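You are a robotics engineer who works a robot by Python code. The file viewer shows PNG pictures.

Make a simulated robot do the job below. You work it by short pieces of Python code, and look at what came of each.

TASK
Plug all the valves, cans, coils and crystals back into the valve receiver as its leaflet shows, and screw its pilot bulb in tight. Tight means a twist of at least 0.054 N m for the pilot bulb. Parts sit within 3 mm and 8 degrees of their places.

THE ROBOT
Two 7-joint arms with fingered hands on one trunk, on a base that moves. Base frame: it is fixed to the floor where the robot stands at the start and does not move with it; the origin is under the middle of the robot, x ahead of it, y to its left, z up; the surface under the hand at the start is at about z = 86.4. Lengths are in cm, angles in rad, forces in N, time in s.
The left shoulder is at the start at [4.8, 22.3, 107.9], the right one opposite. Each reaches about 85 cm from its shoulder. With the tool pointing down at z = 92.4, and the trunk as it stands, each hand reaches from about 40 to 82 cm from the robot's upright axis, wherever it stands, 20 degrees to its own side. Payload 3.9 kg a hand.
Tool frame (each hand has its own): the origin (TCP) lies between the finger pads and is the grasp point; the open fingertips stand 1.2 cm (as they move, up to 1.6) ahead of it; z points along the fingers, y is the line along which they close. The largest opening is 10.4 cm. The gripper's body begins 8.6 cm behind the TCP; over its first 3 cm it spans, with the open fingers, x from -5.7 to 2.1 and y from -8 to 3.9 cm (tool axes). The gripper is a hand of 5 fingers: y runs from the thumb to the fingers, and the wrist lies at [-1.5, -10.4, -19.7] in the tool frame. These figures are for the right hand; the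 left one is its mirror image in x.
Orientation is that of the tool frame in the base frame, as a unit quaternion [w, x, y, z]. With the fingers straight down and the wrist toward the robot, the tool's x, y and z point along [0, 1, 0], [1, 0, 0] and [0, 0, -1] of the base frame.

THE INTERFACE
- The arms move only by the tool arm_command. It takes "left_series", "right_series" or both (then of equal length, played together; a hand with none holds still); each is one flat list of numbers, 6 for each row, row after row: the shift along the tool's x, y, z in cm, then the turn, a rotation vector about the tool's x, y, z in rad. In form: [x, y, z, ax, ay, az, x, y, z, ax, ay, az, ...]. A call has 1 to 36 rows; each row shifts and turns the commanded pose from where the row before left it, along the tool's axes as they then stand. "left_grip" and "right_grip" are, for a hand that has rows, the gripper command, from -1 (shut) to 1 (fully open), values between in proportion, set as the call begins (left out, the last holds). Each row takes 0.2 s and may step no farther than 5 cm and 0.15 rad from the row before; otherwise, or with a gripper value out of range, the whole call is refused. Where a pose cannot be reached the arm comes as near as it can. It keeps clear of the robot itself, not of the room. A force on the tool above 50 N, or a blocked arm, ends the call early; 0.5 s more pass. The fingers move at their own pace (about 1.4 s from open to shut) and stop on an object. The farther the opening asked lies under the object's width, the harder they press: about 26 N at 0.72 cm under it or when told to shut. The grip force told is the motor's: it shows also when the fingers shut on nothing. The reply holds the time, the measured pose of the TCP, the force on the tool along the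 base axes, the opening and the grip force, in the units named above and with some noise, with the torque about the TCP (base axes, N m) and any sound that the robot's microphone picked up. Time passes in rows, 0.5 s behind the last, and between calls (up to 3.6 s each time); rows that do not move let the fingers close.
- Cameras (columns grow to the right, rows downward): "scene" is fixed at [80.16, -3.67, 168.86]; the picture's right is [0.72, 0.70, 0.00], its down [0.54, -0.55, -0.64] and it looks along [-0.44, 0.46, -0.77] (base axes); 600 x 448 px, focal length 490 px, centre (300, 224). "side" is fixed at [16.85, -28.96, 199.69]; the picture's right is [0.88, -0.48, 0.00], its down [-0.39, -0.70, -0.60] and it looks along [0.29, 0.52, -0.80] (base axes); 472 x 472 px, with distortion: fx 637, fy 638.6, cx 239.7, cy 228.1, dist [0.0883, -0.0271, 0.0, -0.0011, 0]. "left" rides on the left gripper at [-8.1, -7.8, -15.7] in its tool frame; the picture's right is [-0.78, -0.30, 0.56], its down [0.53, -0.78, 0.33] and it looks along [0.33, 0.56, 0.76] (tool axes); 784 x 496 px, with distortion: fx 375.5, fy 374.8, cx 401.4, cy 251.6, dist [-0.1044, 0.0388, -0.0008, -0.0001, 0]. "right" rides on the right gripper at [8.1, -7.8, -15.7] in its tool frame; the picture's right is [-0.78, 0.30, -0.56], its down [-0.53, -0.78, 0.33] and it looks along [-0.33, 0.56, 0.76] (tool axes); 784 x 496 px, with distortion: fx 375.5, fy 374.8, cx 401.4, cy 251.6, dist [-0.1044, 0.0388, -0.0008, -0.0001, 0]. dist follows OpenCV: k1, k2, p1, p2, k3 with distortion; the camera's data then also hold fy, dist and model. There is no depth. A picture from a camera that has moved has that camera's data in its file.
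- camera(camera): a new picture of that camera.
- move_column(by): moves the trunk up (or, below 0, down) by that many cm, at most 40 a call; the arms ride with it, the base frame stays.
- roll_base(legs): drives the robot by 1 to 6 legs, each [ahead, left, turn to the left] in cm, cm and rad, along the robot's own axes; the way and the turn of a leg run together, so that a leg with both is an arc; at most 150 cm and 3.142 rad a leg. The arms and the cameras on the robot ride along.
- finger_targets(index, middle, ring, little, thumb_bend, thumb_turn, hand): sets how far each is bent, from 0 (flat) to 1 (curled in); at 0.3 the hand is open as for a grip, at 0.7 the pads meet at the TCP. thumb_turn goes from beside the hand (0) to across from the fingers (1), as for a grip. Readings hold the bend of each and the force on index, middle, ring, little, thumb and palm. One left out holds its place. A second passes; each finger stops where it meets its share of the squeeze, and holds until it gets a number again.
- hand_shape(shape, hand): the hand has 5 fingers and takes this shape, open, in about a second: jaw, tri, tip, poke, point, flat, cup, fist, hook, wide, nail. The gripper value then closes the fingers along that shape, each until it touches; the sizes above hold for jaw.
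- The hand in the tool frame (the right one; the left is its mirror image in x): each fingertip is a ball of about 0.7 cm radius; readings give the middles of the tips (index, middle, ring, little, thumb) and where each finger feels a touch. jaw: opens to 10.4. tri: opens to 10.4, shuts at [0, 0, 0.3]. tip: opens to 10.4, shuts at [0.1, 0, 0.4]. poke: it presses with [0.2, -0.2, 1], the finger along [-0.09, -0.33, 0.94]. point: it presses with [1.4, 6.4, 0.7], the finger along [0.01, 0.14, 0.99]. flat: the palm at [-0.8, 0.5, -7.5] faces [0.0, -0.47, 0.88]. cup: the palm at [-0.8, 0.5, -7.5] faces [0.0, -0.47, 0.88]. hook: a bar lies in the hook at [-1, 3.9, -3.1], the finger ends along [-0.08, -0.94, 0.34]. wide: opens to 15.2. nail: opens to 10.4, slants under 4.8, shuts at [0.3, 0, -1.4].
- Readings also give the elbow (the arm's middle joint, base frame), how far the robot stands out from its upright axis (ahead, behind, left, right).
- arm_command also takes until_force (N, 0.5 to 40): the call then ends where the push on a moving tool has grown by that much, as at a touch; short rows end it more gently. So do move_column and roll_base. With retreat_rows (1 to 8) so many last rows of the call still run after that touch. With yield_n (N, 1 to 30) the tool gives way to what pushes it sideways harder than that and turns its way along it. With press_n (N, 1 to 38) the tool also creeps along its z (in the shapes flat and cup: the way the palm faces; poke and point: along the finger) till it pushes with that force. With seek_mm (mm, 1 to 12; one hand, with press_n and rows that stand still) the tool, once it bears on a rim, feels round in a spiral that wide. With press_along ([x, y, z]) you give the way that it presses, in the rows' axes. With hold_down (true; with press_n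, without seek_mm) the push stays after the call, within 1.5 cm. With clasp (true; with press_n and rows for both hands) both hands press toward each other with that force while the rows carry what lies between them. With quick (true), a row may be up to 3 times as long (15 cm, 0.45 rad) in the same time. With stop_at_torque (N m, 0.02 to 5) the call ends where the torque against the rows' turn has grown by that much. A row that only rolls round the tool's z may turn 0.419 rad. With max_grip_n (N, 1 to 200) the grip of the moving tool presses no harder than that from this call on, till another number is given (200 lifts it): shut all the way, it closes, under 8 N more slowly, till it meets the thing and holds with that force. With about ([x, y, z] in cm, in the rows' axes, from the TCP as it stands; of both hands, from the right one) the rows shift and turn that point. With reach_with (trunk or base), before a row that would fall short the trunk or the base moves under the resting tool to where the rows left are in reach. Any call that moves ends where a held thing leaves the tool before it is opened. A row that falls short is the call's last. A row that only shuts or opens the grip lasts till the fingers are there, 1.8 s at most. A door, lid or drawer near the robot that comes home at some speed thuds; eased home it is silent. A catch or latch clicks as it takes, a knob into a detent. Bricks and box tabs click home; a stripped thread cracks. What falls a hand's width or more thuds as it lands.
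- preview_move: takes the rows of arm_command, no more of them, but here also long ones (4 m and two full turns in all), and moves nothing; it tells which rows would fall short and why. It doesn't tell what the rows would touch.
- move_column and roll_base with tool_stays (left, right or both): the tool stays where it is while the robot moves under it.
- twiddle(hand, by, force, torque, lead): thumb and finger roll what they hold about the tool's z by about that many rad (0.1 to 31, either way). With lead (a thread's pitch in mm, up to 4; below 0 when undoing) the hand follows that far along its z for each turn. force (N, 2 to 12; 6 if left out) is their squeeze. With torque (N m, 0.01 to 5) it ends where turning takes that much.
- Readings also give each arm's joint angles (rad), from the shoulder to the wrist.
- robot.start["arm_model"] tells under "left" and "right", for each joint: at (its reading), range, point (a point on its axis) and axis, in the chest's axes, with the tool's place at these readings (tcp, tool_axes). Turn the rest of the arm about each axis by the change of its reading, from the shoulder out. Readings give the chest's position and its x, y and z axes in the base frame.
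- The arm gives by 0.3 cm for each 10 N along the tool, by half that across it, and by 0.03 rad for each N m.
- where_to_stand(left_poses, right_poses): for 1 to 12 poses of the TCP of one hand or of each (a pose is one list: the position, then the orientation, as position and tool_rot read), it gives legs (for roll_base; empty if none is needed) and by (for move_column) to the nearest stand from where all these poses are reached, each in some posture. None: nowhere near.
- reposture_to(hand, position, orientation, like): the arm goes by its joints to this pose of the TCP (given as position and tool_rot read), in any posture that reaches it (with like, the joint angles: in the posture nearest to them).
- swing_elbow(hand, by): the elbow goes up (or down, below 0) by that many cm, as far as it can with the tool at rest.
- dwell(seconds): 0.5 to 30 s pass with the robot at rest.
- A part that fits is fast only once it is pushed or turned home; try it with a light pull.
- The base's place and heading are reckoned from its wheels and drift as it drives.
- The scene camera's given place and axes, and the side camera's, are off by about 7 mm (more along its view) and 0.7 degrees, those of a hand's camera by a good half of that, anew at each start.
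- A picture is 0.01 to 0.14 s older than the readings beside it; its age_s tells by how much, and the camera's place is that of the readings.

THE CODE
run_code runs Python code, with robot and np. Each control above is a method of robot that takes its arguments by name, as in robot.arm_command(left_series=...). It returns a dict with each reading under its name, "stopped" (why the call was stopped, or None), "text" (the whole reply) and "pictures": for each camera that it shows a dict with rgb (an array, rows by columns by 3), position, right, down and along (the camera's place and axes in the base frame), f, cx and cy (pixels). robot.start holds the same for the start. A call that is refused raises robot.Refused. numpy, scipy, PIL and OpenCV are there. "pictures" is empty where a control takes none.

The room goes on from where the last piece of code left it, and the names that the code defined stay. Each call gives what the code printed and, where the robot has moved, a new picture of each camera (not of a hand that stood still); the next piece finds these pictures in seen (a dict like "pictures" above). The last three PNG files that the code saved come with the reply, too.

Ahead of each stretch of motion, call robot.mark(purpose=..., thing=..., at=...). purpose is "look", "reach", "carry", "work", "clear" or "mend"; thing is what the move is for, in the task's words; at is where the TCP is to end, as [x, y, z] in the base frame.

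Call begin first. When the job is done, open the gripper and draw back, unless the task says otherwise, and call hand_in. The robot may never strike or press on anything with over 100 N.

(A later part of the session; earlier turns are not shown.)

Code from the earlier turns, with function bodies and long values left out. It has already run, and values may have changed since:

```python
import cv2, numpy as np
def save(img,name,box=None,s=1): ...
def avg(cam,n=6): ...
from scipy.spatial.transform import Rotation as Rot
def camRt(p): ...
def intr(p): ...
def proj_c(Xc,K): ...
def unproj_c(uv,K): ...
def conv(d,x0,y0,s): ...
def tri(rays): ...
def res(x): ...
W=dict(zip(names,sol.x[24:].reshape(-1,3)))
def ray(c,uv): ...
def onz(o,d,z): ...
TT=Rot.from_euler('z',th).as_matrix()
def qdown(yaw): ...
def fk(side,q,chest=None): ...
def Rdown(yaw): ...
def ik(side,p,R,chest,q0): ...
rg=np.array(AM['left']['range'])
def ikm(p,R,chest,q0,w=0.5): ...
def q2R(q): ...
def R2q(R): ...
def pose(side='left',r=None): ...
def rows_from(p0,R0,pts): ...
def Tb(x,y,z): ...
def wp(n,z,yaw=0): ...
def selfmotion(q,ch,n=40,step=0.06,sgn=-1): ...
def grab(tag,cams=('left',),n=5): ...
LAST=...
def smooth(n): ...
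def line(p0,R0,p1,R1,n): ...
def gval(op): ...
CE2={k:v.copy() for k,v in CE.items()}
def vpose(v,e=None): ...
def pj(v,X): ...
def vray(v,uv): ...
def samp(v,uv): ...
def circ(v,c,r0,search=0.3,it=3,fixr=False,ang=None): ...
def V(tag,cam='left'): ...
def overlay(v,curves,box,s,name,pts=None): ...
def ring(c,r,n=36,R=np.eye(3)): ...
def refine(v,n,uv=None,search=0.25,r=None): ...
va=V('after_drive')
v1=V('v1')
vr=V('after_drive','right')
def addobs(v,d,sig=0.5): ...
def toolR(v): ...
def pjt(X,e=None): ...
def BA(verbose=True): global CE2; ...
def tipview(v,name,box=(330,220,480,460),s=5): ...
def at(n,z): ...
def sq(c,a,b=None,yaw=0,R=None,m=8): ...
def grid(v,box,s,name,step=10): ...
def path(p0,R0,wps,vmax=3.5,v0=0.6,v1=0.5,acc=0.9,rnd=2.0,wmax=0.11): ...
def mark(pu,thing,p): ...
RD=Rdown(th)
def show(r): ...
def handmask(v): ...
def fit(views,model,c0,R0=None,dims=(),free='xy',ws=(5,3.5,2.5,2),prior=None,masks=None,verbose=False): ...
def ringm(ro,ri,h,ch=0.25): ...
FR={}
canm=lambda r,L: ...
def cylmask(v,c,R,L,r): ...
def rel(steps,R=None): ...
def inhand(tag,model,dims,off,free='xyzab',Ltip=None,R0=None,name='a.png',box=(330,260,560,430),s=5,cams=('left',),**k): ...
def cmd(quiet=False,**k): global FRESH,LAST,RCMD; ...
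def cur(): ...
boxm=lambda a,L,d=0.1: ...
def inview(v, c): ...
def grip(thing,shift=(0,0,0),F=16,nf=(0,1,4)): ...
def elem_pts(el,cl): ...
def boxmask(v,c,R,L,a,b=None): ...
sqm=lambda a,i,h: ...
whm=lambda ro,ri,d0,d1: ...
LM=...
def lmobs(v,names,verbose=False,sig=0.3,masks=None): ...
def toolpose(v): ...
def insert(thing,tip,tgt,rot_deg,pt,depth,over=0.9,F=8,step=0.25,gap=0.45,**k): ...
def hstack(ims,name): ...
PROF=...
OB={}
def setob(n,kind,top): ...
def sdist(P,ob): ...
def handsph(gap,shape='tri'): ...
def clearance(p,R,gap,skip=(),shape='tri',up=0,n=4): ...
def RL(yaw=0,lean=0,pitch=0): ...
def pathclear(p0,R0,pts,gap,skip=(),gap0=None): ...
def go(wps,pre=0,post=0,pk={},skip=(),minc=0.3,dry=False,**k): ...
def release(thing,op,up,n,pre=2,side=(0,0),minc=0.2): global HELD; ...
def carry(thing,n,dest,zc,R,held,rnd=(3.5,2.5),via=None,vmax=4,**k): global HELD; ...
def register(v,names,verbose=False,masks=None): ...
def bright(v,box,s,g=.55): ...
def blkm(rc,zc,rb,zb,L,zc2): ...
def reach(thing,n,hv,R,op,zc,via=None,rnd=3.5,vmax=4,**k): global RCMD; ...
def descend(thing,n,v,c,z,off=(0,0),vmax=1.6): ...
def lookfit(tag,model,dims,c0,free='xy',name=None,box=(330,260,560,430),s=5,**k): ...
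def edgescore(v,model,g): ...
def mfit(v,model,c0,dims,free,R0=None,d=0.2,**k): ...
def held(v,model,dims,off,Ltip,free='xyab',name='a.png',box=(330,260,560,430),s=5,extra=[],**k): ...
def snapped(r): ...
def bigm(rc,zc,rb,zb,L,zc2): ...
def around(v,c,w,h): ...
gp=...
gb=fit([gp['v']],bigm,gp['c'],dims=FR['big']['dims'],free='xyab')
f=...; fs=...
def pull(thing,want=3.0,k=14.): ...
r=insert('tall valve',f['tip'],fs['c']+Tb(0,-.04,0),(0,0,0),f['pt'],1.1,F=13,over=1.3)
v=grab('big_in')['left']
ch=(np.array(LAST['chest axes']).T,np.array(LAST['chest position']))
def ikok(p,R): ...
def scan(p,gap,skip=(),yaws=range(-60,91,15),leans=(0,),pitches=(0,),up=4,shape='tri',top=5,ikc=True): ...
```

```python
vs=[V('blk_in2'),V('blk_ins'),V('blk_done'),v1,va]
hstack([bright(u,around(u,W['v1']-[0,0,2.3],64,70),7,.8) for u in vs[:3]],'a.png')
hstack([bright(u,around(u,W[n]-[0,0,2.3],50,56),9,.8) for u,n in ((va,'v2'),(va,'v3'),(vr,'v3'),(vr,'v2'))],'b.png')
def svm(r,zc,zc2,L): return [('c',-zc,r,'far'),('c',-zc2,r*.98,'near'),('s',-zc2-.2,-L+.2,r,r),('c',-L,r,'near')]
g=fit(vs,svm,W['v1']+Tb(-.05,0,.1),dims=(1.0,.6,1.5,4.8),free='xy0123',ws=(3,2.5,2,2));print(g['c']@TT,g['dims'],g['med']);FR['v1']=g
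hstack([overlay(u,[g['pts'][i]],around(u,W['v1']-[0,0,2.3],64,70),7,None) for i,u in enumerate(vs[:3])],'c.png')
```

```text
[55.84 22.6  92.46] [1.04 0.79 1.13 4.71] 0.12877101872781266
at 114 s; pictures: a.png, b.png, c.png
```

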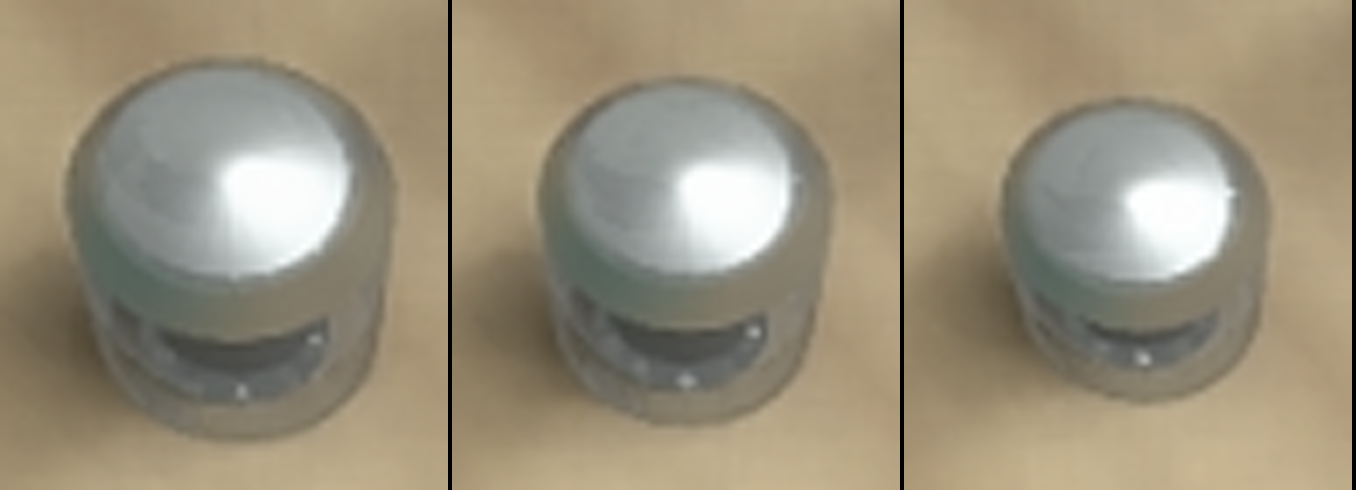

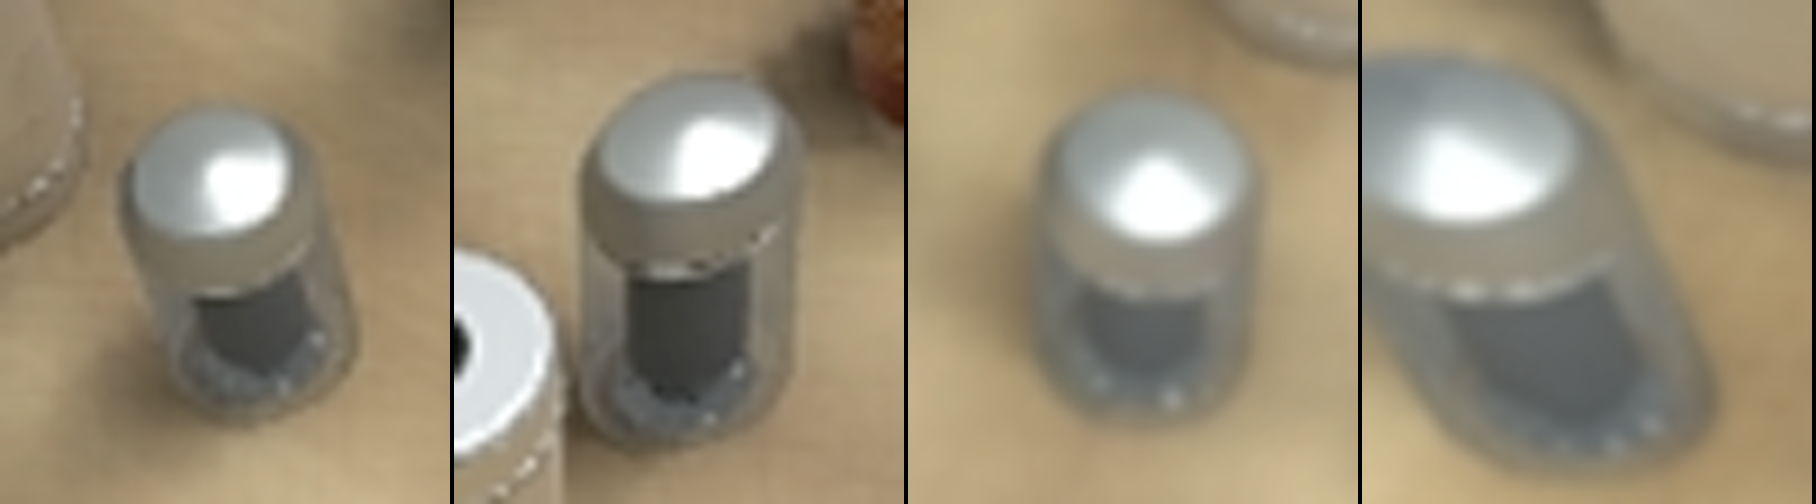

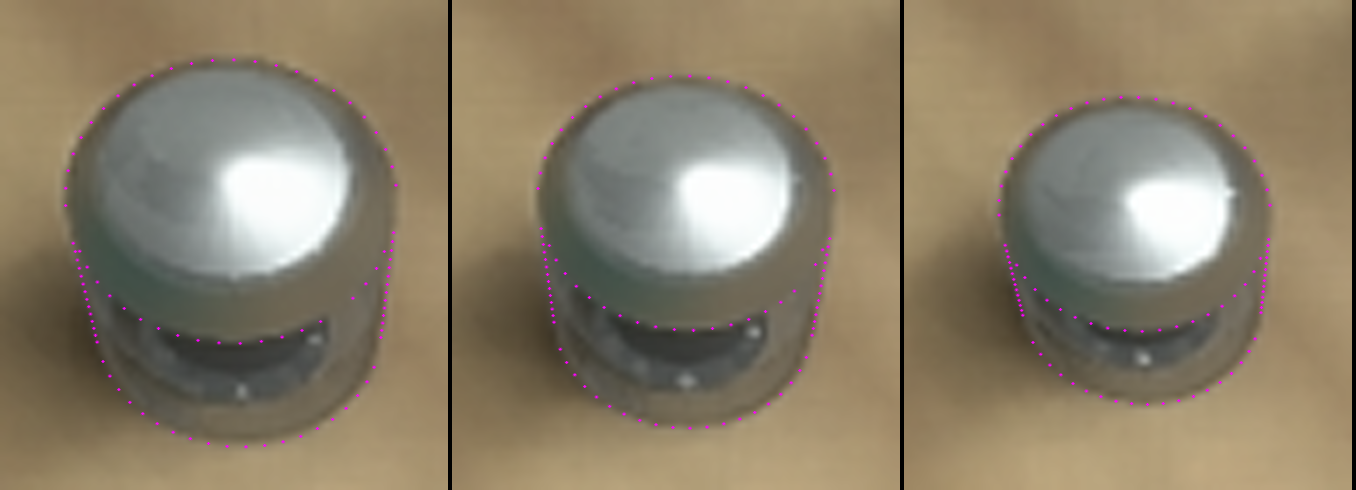

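```python
PROF['sv']=[(0,.3),(-.3,.75),(-1,1.04),(-4.9,1.04)]
def svm(r,zc,zc2,L): return [('b',-zc,r,0.1),('c',-zc2,r*.98,'near'),('s',-zc2-.2,-L+.2,r,r),('c',-L,r,'near')]
g=fit(vs,svm,FR['v1']['c'],dims=(1.04,1.0,1.15,4.75),free='xy0123',ws=(3,2.5,2,2));print(g['c']@TT,g['dims'],g['med']);SV=g['dims'];W['v1']=g['c']
for n,uu in dict(v2=[va,v1,V('blk_done'),V('blk_ins')],v3=[va,vr],v4=[vr]).items():
    g=fit(uu,svm,at(n,92.46),dims=SV,free='xy',ws=(3,2.5,2));W[n]=g['c'];print(n,g['c']@TT,g['med'])
for n in ['v1','v2','v3','v4']: setob(n,'sv',W[n])
for n in ['grn','blu','red']: setob(n,'coil',W[n])
for n in ['shA','shB','shC','shD']: setob(n,'sh',W[n]);print(n,W[n]@TT)
OBS=dict(OB)
for n,s_ in [('v1','Sw4'),('v2','Sw3'),('v4','Sw2'),('v3','Sw1')]:
    print('pick',n);scan(at(n,91.05),3.1,skip=(n,),top=3 if n!='v3' else 8,yaws=range(-60,91,5) if n!='v3' else range(-60,91,10),leans=(0,) if n!='v3' else (0,15,25),ikc=False);OB.pop(n)
    print('place',s_);scan(at(s_,96.0),3.0,top=3,yaws=range(30,91,5),leans=(0,) if n!='v3' else (0,15,25),ikc=False);setob(n,'sv',at(s_,97.4))
OB.clear();OB.update(OBS)
```

```text
[55.85 22.6  92.46] [1.04 0.95 1.13 4.71] 0.12897473021975667
v2 [55.83 17.43 92.46] 0.25579191488890896
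v3 [55.81  7.02 92.46] 0.22354468913523676
v4 [49.44  1.82 92.46] 0.1885902358548778
shA [60.37 17.4  93.79]
shB [55.71 11.32 93.79]
shC [61.31  6.83 93.79]
shD [62.23  1.81 93.79]
pick v1
    (1.28, 50, 0, 0, ('blu', 'index')) 
    (1.09, 55, 0, 0, ('v2', 'thumb')) 
    (1.04, 45, 0, 0, ('blu', 'index')) 
place Sw4
    (1.04, 55, 0, 0, ('blk', 'thumb')) 
    (0.87, 50, 0, 0, ('ora', 'middle')) 
    (0.83, 60, 0, 0, ('blk', 'thumb')) 
pick v2
    (0.57, 60, 0, 0, ('shA', 'index')) 
    (0.51, 65, 0, 0, ('shB', 'thumb')) 
    (0.31, 70, 0, 0, ('shB', 'thumb')) 
place Sw3
    (1.42, 55, 0, 0, ('ora', 'index')) 
    (1.35, 60, 0, 0, ('v1', 'thumb')) 
    (1.12, 65, 0, 0, ('v1', 'thumb')) 
pick v4
    (1.31, 55, 0, 0, ('xb', 'middle')) 
    (1.29, 50, 0, 0, ('red', 'index')) 
    (1.23, 60, 0, 0, ('xb', 'middle')) 
place Sw2
    (1.35, 60, 0, 0, ('v2', 'thumb')) 
    (1.12, 65, 0, 0, ('v2', 'thumb')) 
    (1.06, 55, 0, 0, ('if2', 'index')) 
pick v3
    (0.2, -30, 15, 0, ('shC', 'middle')) 
    (-0.09, -20, 25, 0, ('shC', 'middle')) 
    (-0.19, -30, 25, 0, ('red', 'index')) 
    (-0.21, 50, 15, 0, ('shC', 'index')) 
    (-0.3, -40, 0, 0, ('shC', 'ring')) 
    (-0.3, -30, 0, 0, ('shC', 'middle')) 
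    (-0.32, -40, 15, 0, ('red', 'index')) 
    (-0.35, -20, 15, 0, ('shC', 'middle')) 
place Sw1
    (1.33, 60, 0, 0, ('v4', 'thumb')) 
    (1.1, 65, 0, 0, ('v4', 'thumb')) 
    (1.06, 55, 0, 0, ('if1', 'index'))
at 114 s; pictures: none, as the robot has not moved
```

```python
def fastclear(p,R,gap,skip,shape='tri',ups=(0,1,2,3),names=None):
    S,nm_=HS[(gap,shape)] if (gap,shape) in HS else HS.setdefault((gap,shape),handsph(gap,shape))
    P=(S[:,:3]@R.T+p)@TT;P=np.concatenate([P+[0,0,u] for u in ups]);rr=np.tile(S[:,3],len(ups));best=(9,)
    for k in (names or OB):
        if k in skip: continue
        d=sdist(P,OB[k])-rr
        if d.min()<best[0]: best=(round(float(d.min()),2),k,nm_[d.argmin()%len(nm_)])
    return best
HS={}
def search(c,gap,skip,yaws,leans,pitches,shape='tri',names=None,top=8):
    """c: the point between the finger pads"""
    out=[]
    for yw in yaws:
        for ln in leans:
            for pi in pitches:
                R=RL(yw,ln,pi);b=fastclear(c-R@[0,0,.35],R,gap,skip,shape,names=names);out.append((b[0]-0.004*(abs(ln)+2*abs(pi)),b,yw,ln,pi))
    out.sort(key=lambda x:-x[0])
    for o in out[:top]: print('   ',o[1:],ikok(c,RL(*o[2:])))
for n in ['v1','v2','v4']: OB.pop(n)
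for shp in('tri','tip'):
    print(shp);search(at('v3',90.8),3.0,('v3',),range(-70,101,10),(-10,0,10,20,30,40),(-30,-20,-10,0,10),shape=shp,names=['shB','shC','shD','red','grn','xb','bulb','board'])
OB.clear();OB.update(OBS)
```

```text
tri
    ((0.84, 'shC', 'index'), 20, 10, -30) (0.01, 'j6 0.27')
    ((0.82, 'shC', 'index'), 20, 20, -30) (0.0, 'j6 0.28')
    ((0.66, 'shC', 'index'), 30, 10, -30) (0.01, 'j6 0.02')
    ((0.56, 'shC', 'middle'), 10, 10, -20) (0.0, 'j6 0.47')
    ((0.64, 'shC', 'index'), 40, 10, -30) (0.01, 'j6 0.05')
    ((0.71, 'shC', 'middle'), 20, 30, -30) (0.0, 'j6 0.24')
    ((0.54, 'xb', 'thumb'), 10, 10, -30) (0.0, 'j6 0.37')
    ((0.45, 'shC', 'index'), 20, 10, -20) (0.0, 'j6 0.34')
tip
    ((1.1, 'shC', 'index'), 40, 10, -30) (0.01, 'j6 0.05')
    ((0.98, 'shB', 'ring'), -10, 20, -10) (0.0, 'j6 0.60')
    ((0.83, 'shC', 'ring'), -20, 20, 0) (0.0, 'j6 0.65')
    ((1.02, 'shC', 'index'), 30, 10, -30) (0.01, 'j6 0.02')
    ((0.86, 'shB', 'ring'), -20, 20, -10) (0.0, 'j6 0.65')
    ((0.79, 'shC', 'index'), -10, 30, 0) (0.0, 'j2 0.52')
    ((0.93, 'shB', 'ring'), 20, 10, -30) (0.01, 'j6 0.27')
    ((0.77, 'red', 'index'), -10, 30, -10) (0.01, 'j6 0.41')
at 114 s; pictures: none, as the robot has not moved
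```

```python
R50=RL(50)
reach('small valve','v1',at('v1',94.6),R50,3.4,103,rnd=4)
gh=lookfit('v1_hover',svm,SV,W['v1'],name='b.png')
save(gh['v']['rgb'],'c.png')
```

```text
clearance [(1.94, 'v1', 'thumb', 12), (2.35, 'blu', 'index', 12), (2.48, 'big', 'middle', 2), (2.82, 'v2', 'thumb', 12)]
t 117.5 stopped None T [55.78 22.57 94.61] tilt [ 0.31  0.38 49.89] F [0.63 0.03 0.  ] M [0.   0.01 0.01] gap 3.31 grip 0.0 [0.1, 0.0, 0.0, 0.0, 0.0, 0.1]
   tips [-0.8, 2.35, 0.38] [0.9, 2.35, 0.43] [0.02, -2.47, 0.31] q [1.513, 0.579, -1.555, 1.662, 0.909, -1.826, 1.969]
   rows 13 err [-0.18 -0.07  0.05]
v1_hover at [55.91 22.49 92.46] rel tool [ 0.34 -0.01 -2.22] rot [0. 0. 0.] med 0.35 n 89
at 118 s; pictures: scene, left, side, b.png, c.png
```

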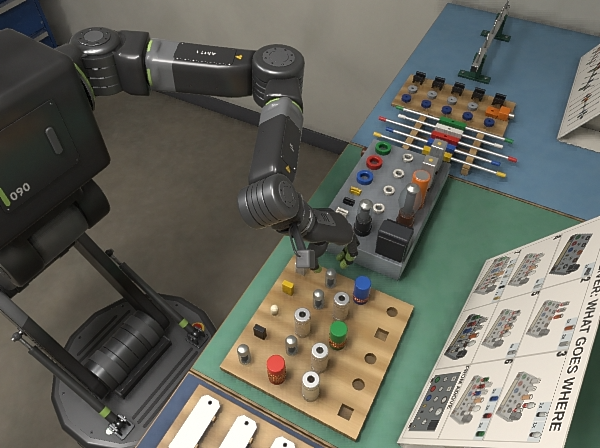

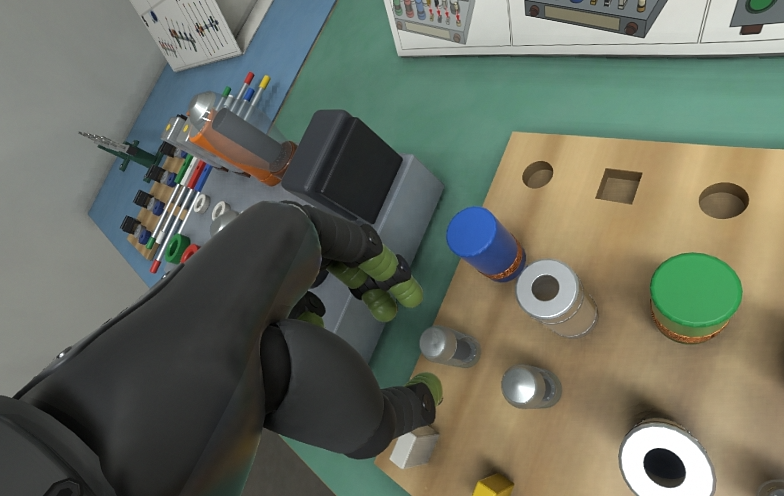

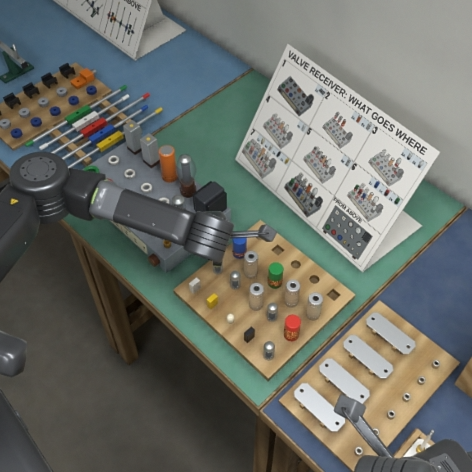

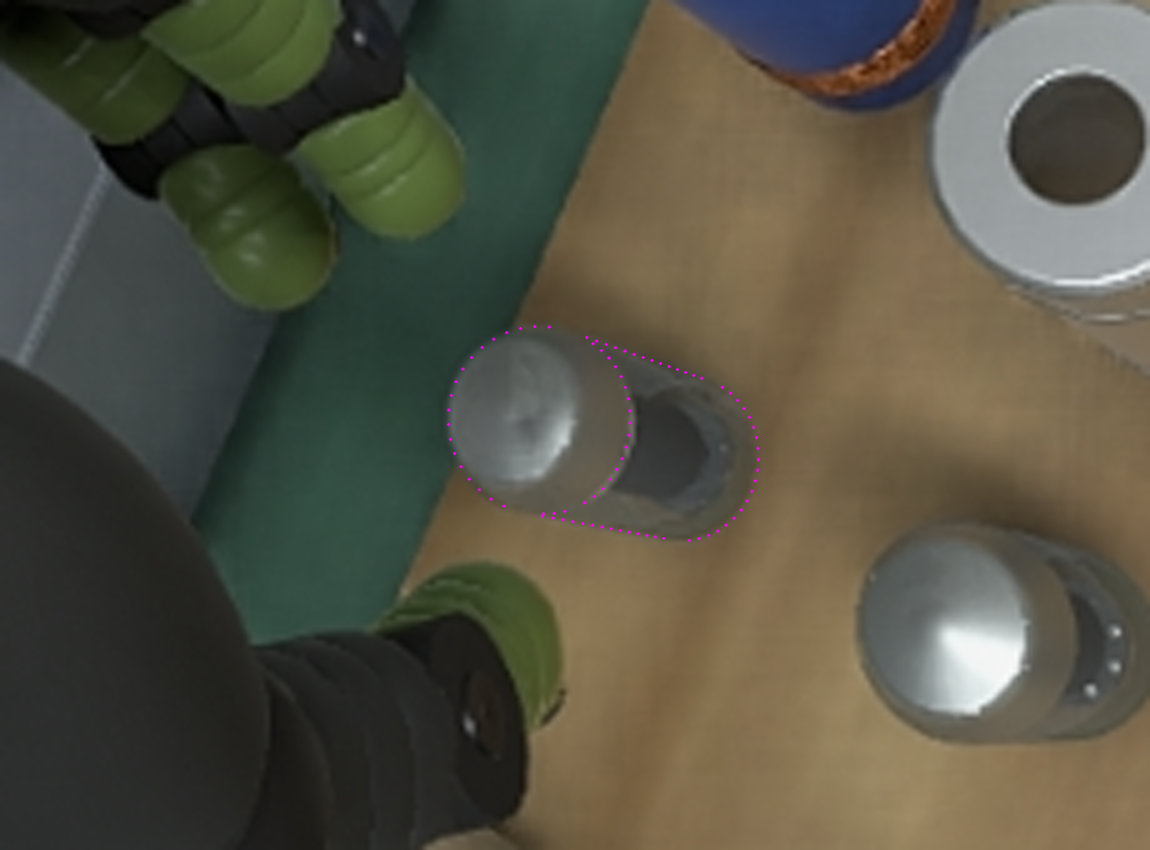

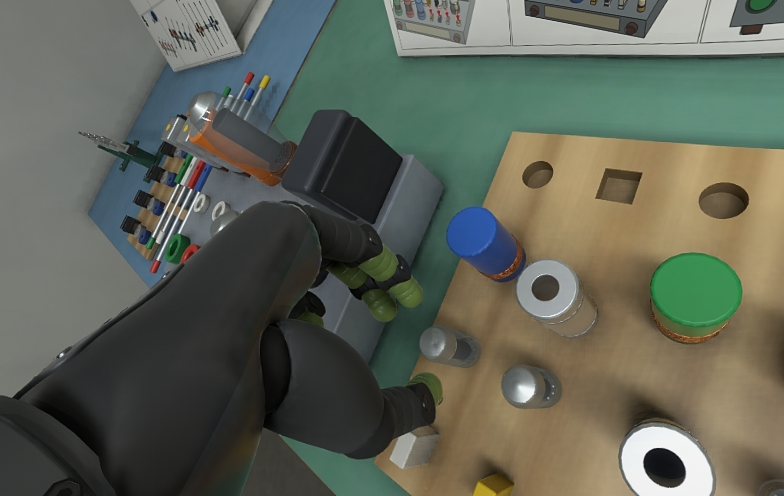

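```python
v=gh['v']
for n in ['shA','shB','shC','shD']: LM[n]=(lambda:[('c',0,.6,'all')],())
for n in ['blu','grn','red']: LM[n]=(lambda:[('c',0,1.47,'all')],())
lmobs(v,['shA','shB','blu','grn'],True)
Wold={k:x.copy() for k,x in W.items()}
nm=BA(False);print(np.degrees(CE2['left'][:3]),CE2['left'][3:],np.degrees(v['de'][:3]),v['de'][3:])
dm=np.mean([W[n]-Wold[n] for n in ['shA','shB','blu']],0);print(dm@TT,np.mean([W[n]-Wold[n] for n in ['Sw1','Sw2','Sw3','Sw4']],0)@TT)
for n in ['v1','v2','v3','v4']: W[n]=W[n]+dm
g=fit([v],svm,W['v1'],dims=SV,free='xy');print(g['c']@TT,W['v1']@TT,toolpose(v)[1]@TT,pose()[0]@TT,g['med'])
g2=fit([v],svm,W['v2'],dims=SV,free='xy');print(g2['c']@TT,W['v2']@TT)
tipview(v,'a.png',(340,250,480,450),6)
```

```text
v1_hover shA [ 0.07 -0.09  0.  ] 0.12 50
v1_hover shB [ 0.06 -0.12  0.  ] 0.12 50
v1_hover blu [ 0.1  -0.05  0.  ] 0.20 50
v1_hover grn [ 0.08 -0.13  0.  ] 0.59 50
[-0.13  0.22  0.13] [-0.12 -0.84  0.54] [ 0.01 -0.03  0.02] [-0.04  0.02  0.1 ]
[ 0.04  0.02 -0.02] [ 0.03  0.01 -0.03]
[55.89 22.58 92.44] [55.88 22.62 92.44] [55.53 22.6  94.63] [55.78 22.57 94.61] 0.3745165249318387
[55.87 17.41 92.44] [55.86 17.45 92.44]
at 118 s; pictures: a.png
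```

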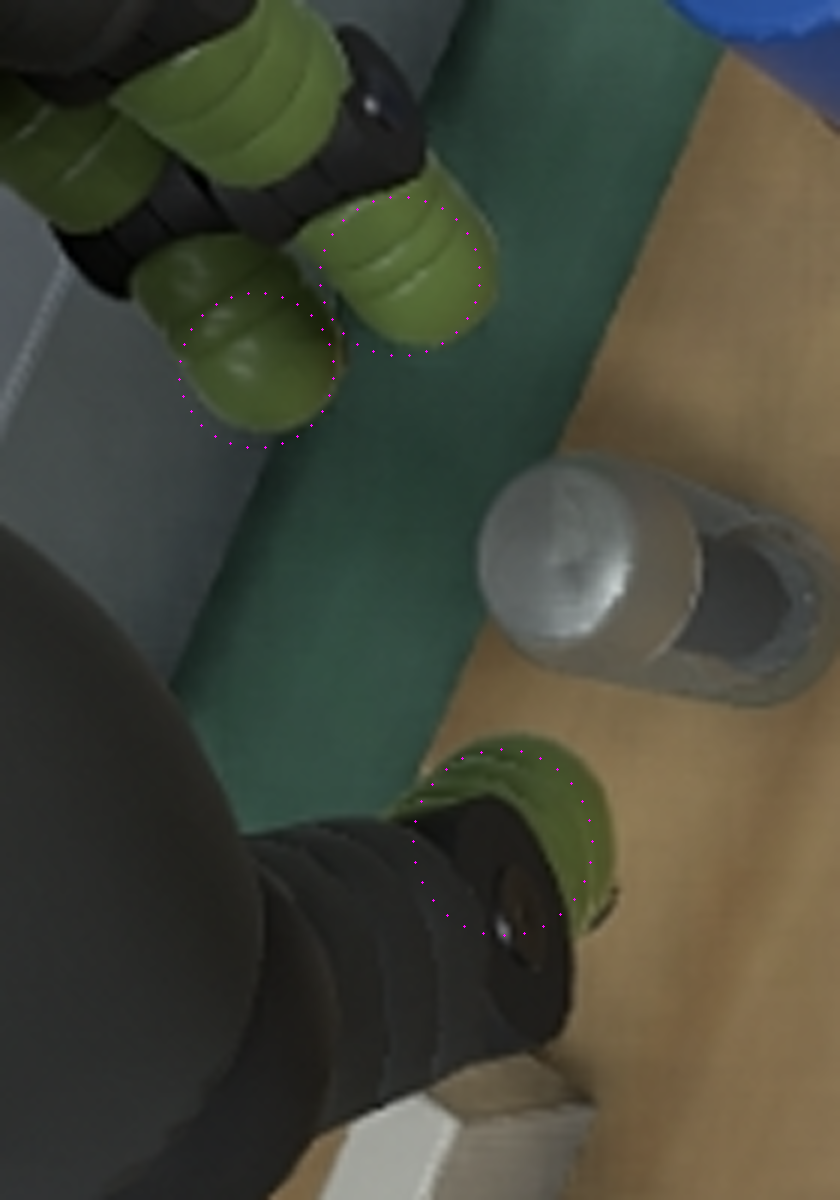

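```python
def toolxy(R,x,y):
    o=(R@np.array([x,y,0]))@TT;return np.array([o[0],o[1],0.])
OFF=-toolxy(R50,0.08,-0.05)
descend('small valve','v1',v,g['c'],91.05,off=OFF[:2])
gp=lookfit('v1_pre',svm,SV,W['v1'],name='b.png')
gb=fit([gp['v']],svm,gp['c'],dims=SV,free='xyab');print('bias',np.degrees(gb['x'][3:6]),(gb['c']-5.6*gb['R'][:,2]-gp['c'])@TT)
sh=gp['rel']*[1,1,0]+OFF;print(sh);sh=sh if np.linalg.norm(sh)>0.12 else sh*0
if np.linalg.norm(sh)<0.5:
    ok=grip('small valve',sh,F=16)
    v=grab('v1_shut')['left'];f=held(v,svm,SV,(*(-OFF[:2]),gp['rel'][2]),5.6)
```

```text
clearance [(1.01, 'blu', 'index', 3), (1.13, 'v2', 'thumb', 3), (1.81, 'v1', 'ring', 3), (2.61, 'board', 'index', 3)]
t 119.4 stopped None T [56.28 22.66 91.07] tilt [ 0.31  0.38 49.89] F [ 0.01 -0.32  0.  ] M [ 0.01 -0.   -0.01] gap 3.31 grip 0.2 [0.0, 0.0, 0.0, 0.1, 0.0, 0.0]
   tips [-0.8, 2.35, 0.38] [0.9, 2.35, 0.43] [0.02, -2.47, 0.31] q [1.45, 0.567, -1.574, 1.621, 0.853, -1.768, 1.979]
   rows 4 err [ 0.12  0.1  -0.02]
v1_pre at [56.05 22.48 92.44] rel tool [-0.15 -0.08  1.43] rot [0. 0. 0.] med 0.25 n 88
bias [2.06 0.88 0.  ] [-0.04  0.08 -5.6 ]
[-0.05 -0.09  0.  ]
t 120.7 stopped None T [56.28 22.67 91.09] tilt [ 0.21  0.31 49.89] F [ 0.62  0.34 -0.3 ] M [-0.02  0.01 -0.01] gap 1.15 grip 8.2 [1.3, 2.0, 0.0, 0.0, 3.2, 0.1]
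   tips [-0.94, 1.02, 0.38] [0.87, 1.38, 0.43] [0.0, -1.82, 0.3] q [1.45, 0.567, -1.574, 1.621, 0.853, -1.768, 1.979]
    {'left_mean force': [0.04, 0.18, 0.24], 'left_touch': [[-0.49, 0.53, 0.4], [0.66, 0.83, 0.35], None, None, [0.09, -1.2, 0.29]]}
held: top [56.06 22.43 92.47] rel [-0.14 -0.13  1.43] tilt [ 0.06  1.28 -0.  ] tip [55.93 22.43 86.87] med 0.19 n 63 [np.float32(8.55), np.float32(8.49), np.float32(8.49), np.float32(8.47), np.float32(6.99)]
at 121 s; pictures: scene, left, side, b.png, a.png
```

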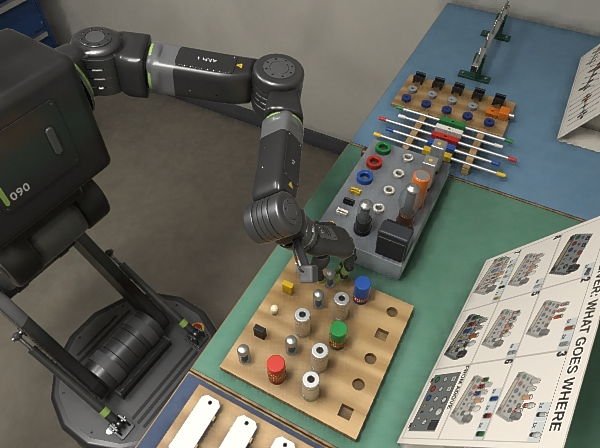

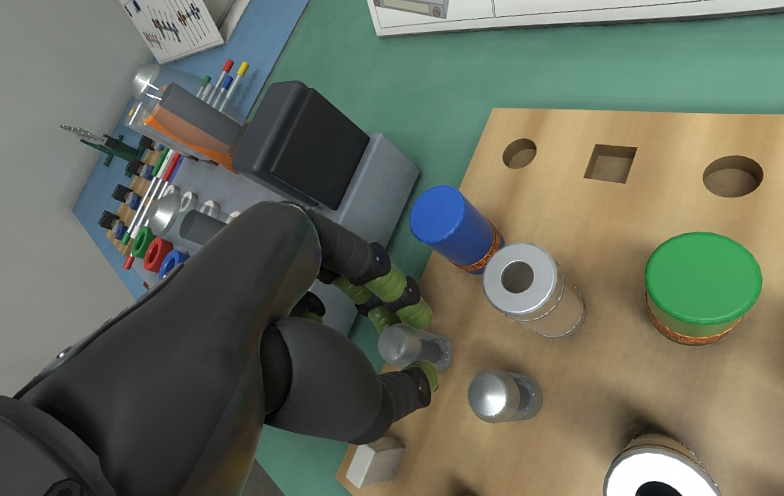

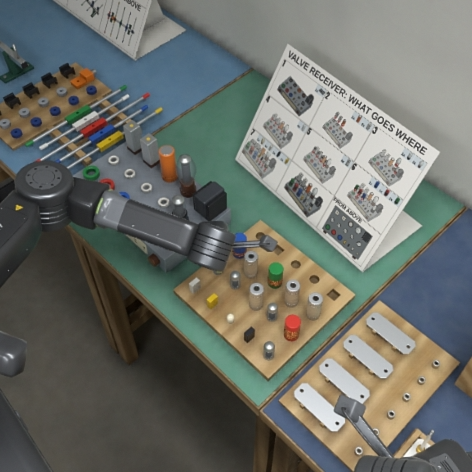

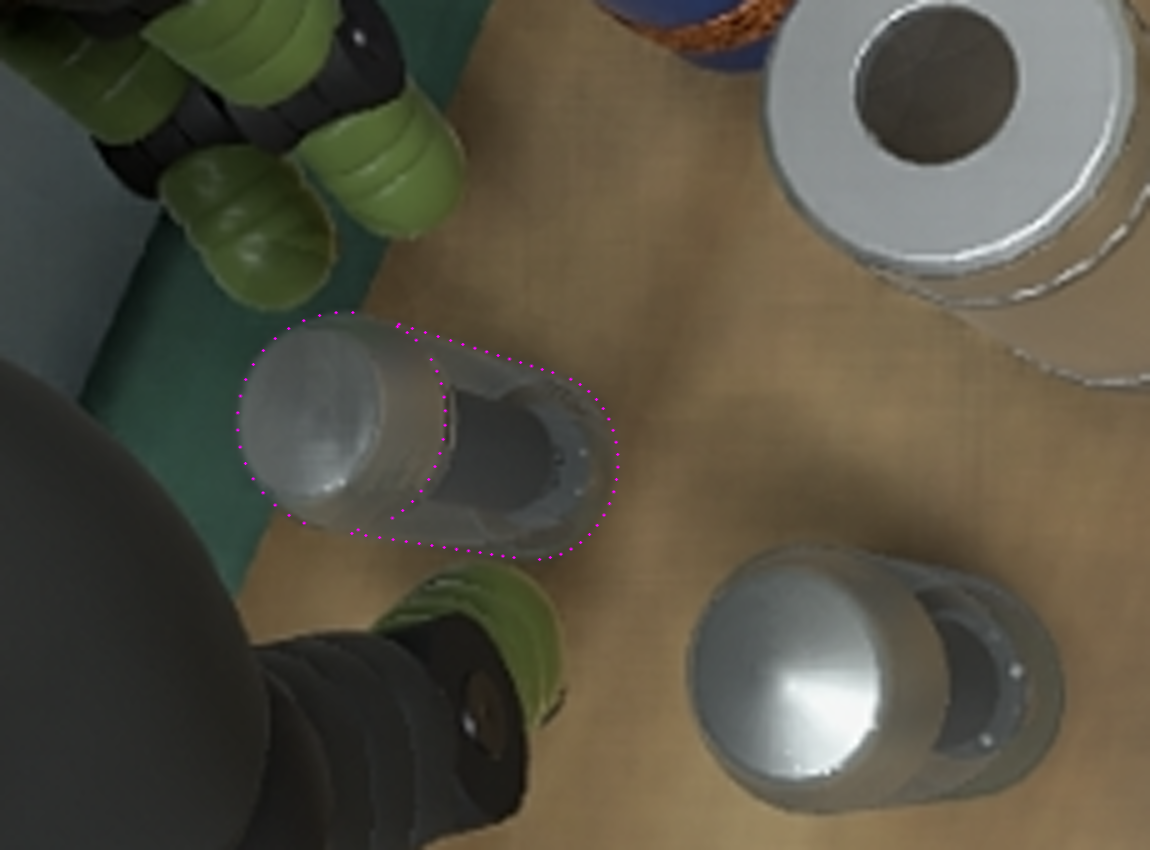

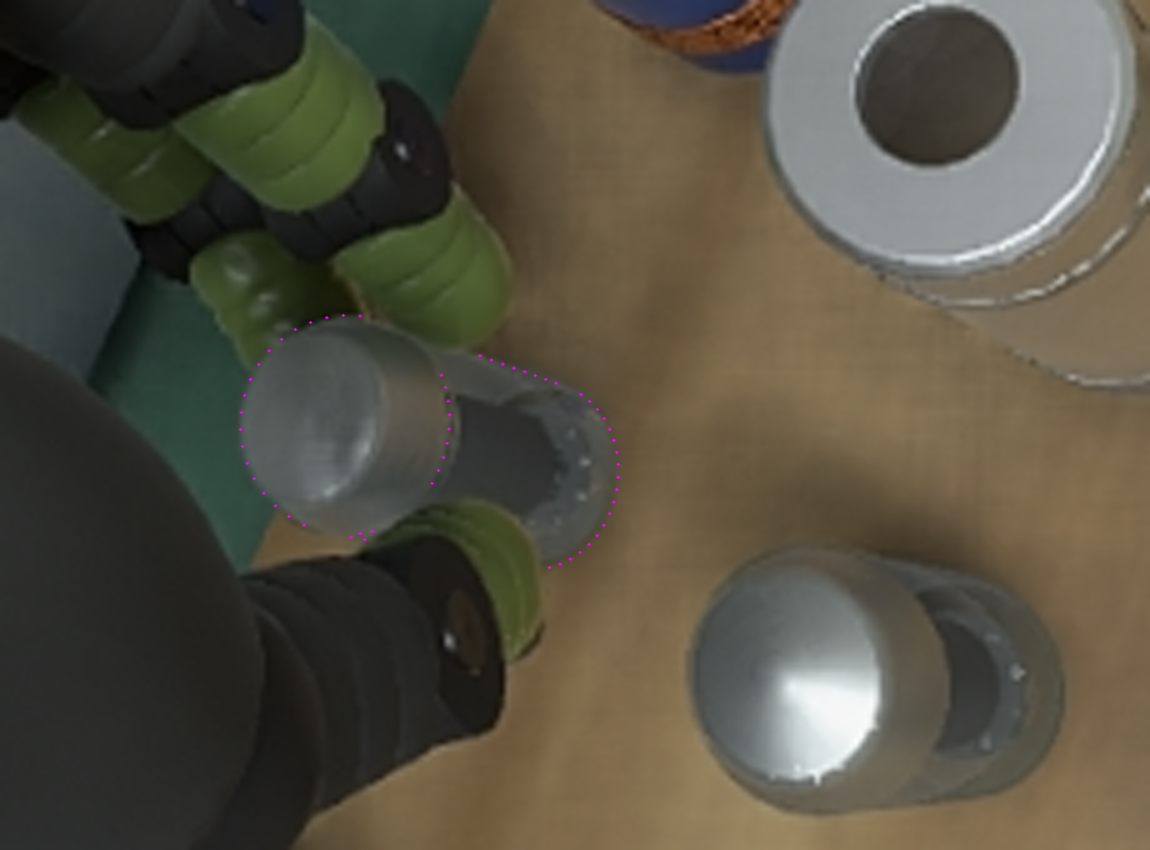

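```python
u=gp['v'];register(u,['shA','shB','blu','grn'])
g=fit([u,gh['v']]+vs[:3],svm,W['v1'],dims=SV,free='xy0123',ws=(3,2.5,2,2));SV=g['dims'];print(g['c']@TT,SV,g['med'])
gb=fit([u],svm,g['c'],dims=SV,free='xyab');print('bias',np.degrees(gb['x'][3:6]),(gb['c']-5.6*gb['R'][:,2]-g['c'])@TT,(g['c']-toolpose(u)[1])@TT)
zrel=(g['c']-toolpose(u)[1])[2]
R55=RL(55)
carry('small valve','v1',at('Sw4',98.0)-Tb(*toolxy(R55,0.05,-0.18)),105.6,R55,(1.05,-4.3,1.4),rnd=(4,2.0))
G=grab('v1_ins',('left','scene','side'));v=G['left']
save(v['rgb'],'a.png',(300,200,660,496),3.8)
```

```text
registered on ['shA', 'blu'] [-0.   -0.02  0.02] [-0.15  0.11  0.01] rms 0.25
[55.88 22.61 92.44] [1.04 0.99 1.3  4.7 ] 0.2130943671047043
bias [0.49 0.45 0.  ] [-0.03  0.03 -5.6 ] [-0.15 -0.04  1.38]
clearance [(1.17, 'blu', 'index', 0), (1.35, 'blk', 'held', 9), (1.39, 'big', 'index', 15), (1.4, 'v2', 'thumb', 0)]
t 124.5 stopped None T [57.99 41.77 97.92] tilt [ 0.29  0.21 54.67] F [ 0.05 -0.54  0.1 ] M [ 0.   -0.02  0.  ] gap 1.22 grip 11.1 [4.1, 7.8, 0.1, 0.1, 10.3, 0.0]
   tips [-0.94, 1.02, 0.38] [0.83, 1.41, 0.43] [0.0, -1.51, 0.25] q [1.703, 0.963, -1.724, 1.616, 0.984, -1.585, 1.709]
    {'left_touch': [[-0.54, 0.7, 0.42], [0.61, 1.02, 0.39], None, None, [0.14, -0.98, 0.26]]}
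   rows 16 err [-0.02  0.04  0.02]
at 124 s; pictures: scene, left, side, a.png
```

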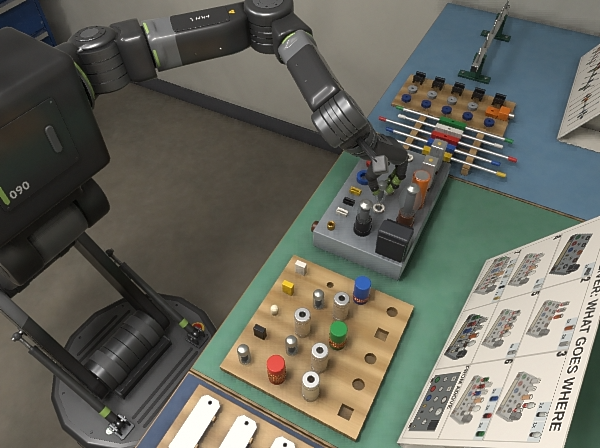

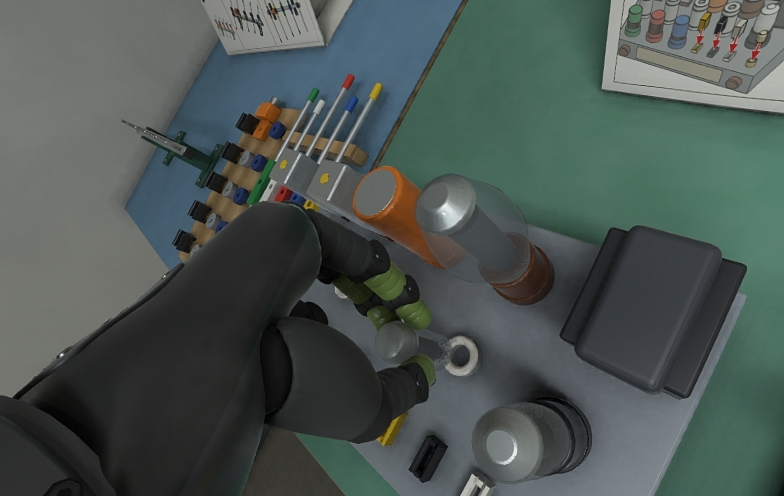

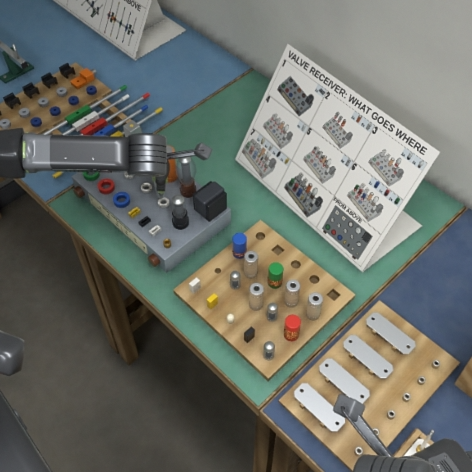

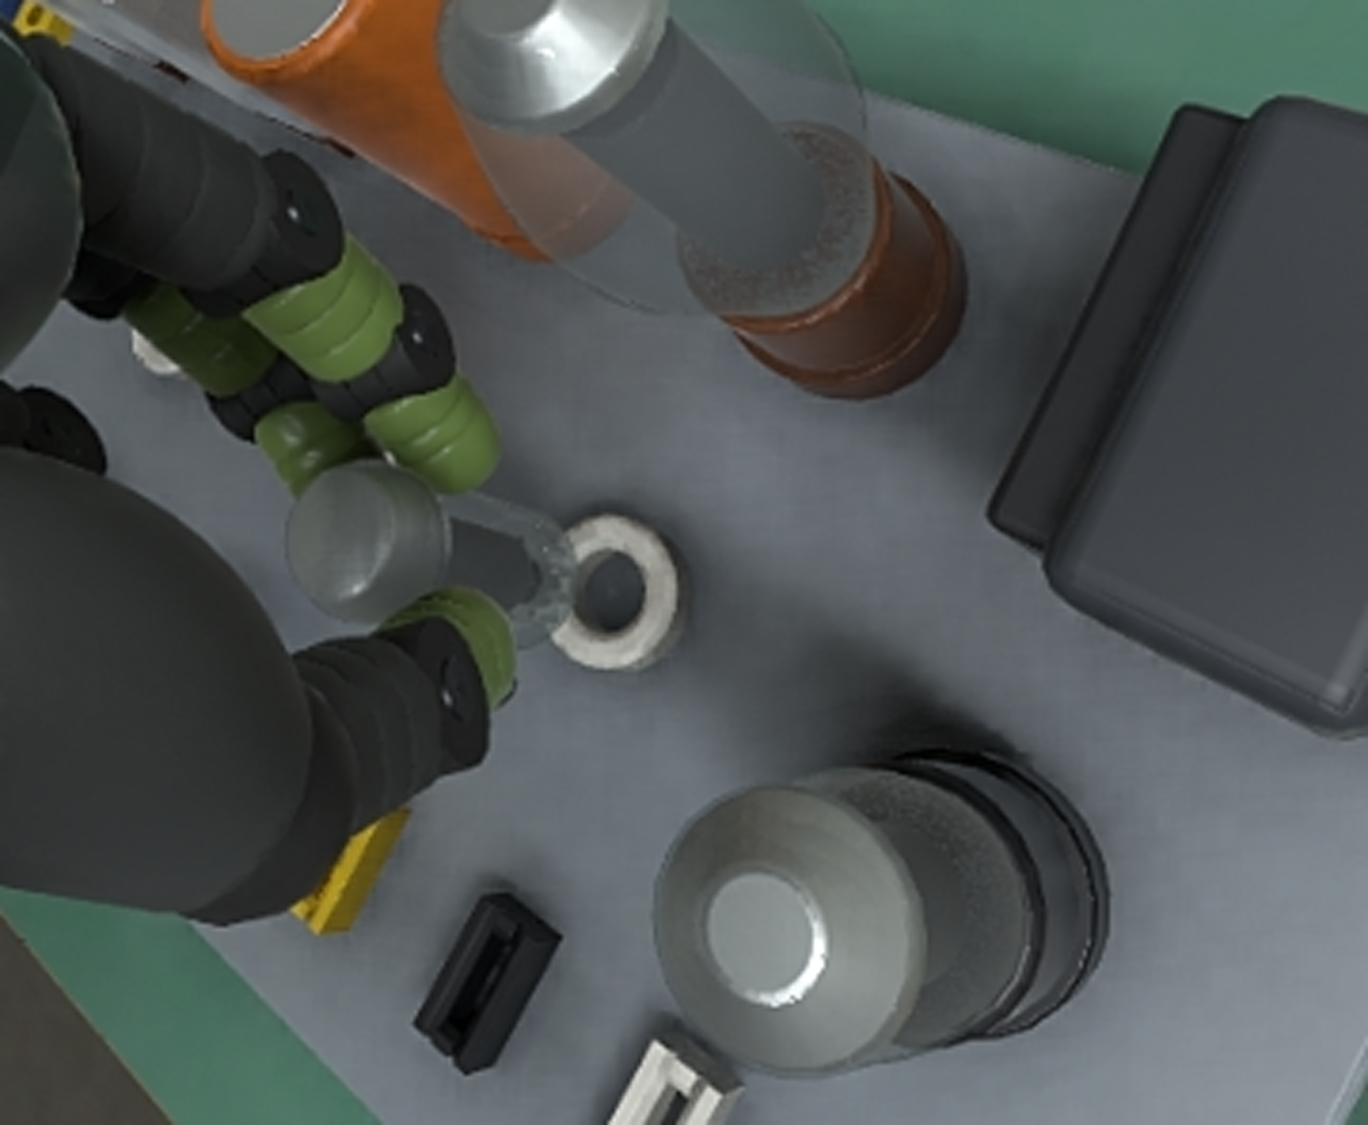

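```python
v=grab('v1_ins',n=14)['left']
register(v,['Tora','Tif1','Tif2','Sw4'],True)
f=held(v,svm,SV,(*toolxy(R55,0.1,-0.05)[:2],zrel),5.6,name=None)
fs=fit([v],whm,W['Sw4'],dims=LM['Sw4'][1],free='xy',masks=[cylmask(v,f['c']-[0,0,1],f['R'],3.8,1.04)]);print('socket',fs['c']@TT,W['Sw4']@TT,fs['med'],fs['n'])
hstack([overlay(v,f['pts']+fs['pts'],(365,305,490,390),7,None),bright(v,(365,305,490,390),7,.8)],'a.png')
```

```text
v1_ins Tora [ 0.21 -0.03  0.  ] 0.14 50
v1_ins Tif1 [0.22 0.18 0.  ] 0.11 42
v1_ins Tif2 [0.21 0.19 0.  ] 0.21 42
v1_ins Sw4 [0.12 0.03 0.  ] 0.24 98
registered on ['Tora', 'Tif1', 'Tif2', 'Sw4'] [-0.11  0.03 -0.12] [-0.05  0.12  0.1 ] rms 1.47
held: top [57.55 42.03 99.4 ] rel [-0.18  0.19  1.38] tilt [-2.34 -0.49  0.  ] tip [57.59 41.8  93.8 ] med 0.14 n 57 [np.float32(8.53), np.float32(8.51), np.float32(8.5), np.float32(8.43), np.float32(8.22)]
socket [57.8  41.64 92.34] [57.81 41.63 92.34] 0.24549640039019743 68
at 124 s; pictures: a.png
```

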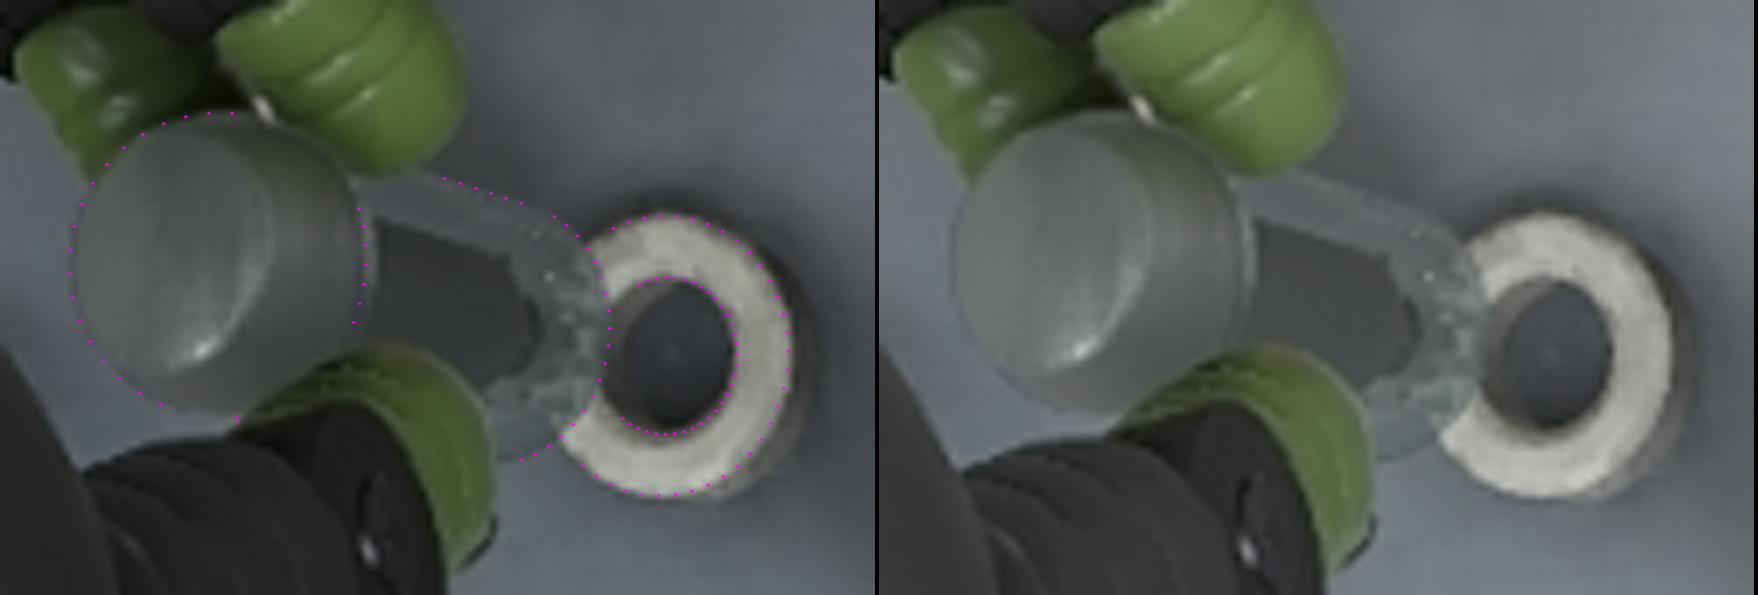

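```python
print(clearance(at('Sw4',95.9)+Tb(.15,-.25,0),Rot.from_rotvec(TT@np.radians([2,.5,0])).as_matrix()@R55,1.4))
r=insert('small valve',f['tip']+Tb(.02,-.02,0),fs['c'],(2.0,0.5,0),f['pt'],0.7,F=12,over=1.2)
v=grab('v1_in')['left'];f2=held(v,svm,SV,(-.15,.15,zrel),5.6,free='xyab',box=(365,305,490,390),s=9)
if snapped(r): fz,dz=pull('small valve',2.5)
```

```text
[(0.79, 'blk', 'thumb'), (0.87, 'big', 'index'), (1.47, 'ora', 'middle'), (3.1, 'chassis', 'thumb')]
shift [ 0.22 -0.29 -1.46] seat TCP z about 95.85
t 127.4 stopped stopped in row 12 (left hand): the force on the tool changed by as much as was asked; the commanded pose now lies on the row's line, as far along as the tool got T [58.2  41.48 95.63] tilt [ 2.12 -0.64 54.89] F [-0.33  0.3   3.6 ] M [-0.   -0.01  0.02] gap 1.19 grip 15.7 [6.9, 11.1, 0.0, 0.1, 14.6, 0.1]
   tips [-0.82, 0.91, 0.38] [0.83, 1.41, 0.43] [0.0, -1.51, 0.25] q [1.653, 0.93, -1.737, 1.6, 0.934, -1.578, 1.742]
    ['heard: snap', "stopped in row 12 (left hand): the force on the tool changed by as much as was asked; the commanded pose now lies on the row's line, as far along as the tool got"]
    {'left_touch': [[-0.48, 0.77, 0.41], [0.71, 1.0, 0.38], None, None, [0.24, -1.02, 0.34]], 'heard': 'snap', 'stopped in row 12 (left hand)': "the force on the tool changed by as much as was asked; the commanded pose now lies on the row's line, as far along as the tool got"}
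held: top [57.83 41.85 97.1 ] rel [-0.17  0.29  1.38] tilt [-6.19 -0.91  0.  ] tip [57.92 41.25 91.54] med 0.21 n 57 [np.float32(8.94), np.float32(8.92), np.float32(8.87), np.float32(8.69), np.float32(8.69)]
t 128.5 stopped None T [58.17 41.56 95.78] tilt [ 2.29 -0.66 54.78] F [ 0.76  0.82 -4.  ] M [-0.02  0.01  0.03] gap 1.04 grip 16.2 [6.3, 10.7, 0.0, 0.1, 13.0, 0.1]
   tips [-0.88, 0.78, 0.42] [0.83, 1.41, 0.43] [0.0, -1.51, 0.25] q [1.656, 0.934, -1.733, 1.602, 0.939, -1.583, 1.737]
    {'left_mean force': [0.0, -0.91, -2.71], 'left_touch': [[-0.48, 0.68, 0.38], [0.7, 0.95, 0.43], None, None, [0.23, -0.96, 0.29]]}
   pull: asked 0.44 cm, rose 0.15 cm, Fz -2.7
at 129 s; pictures: scene, left, side, a.png
```

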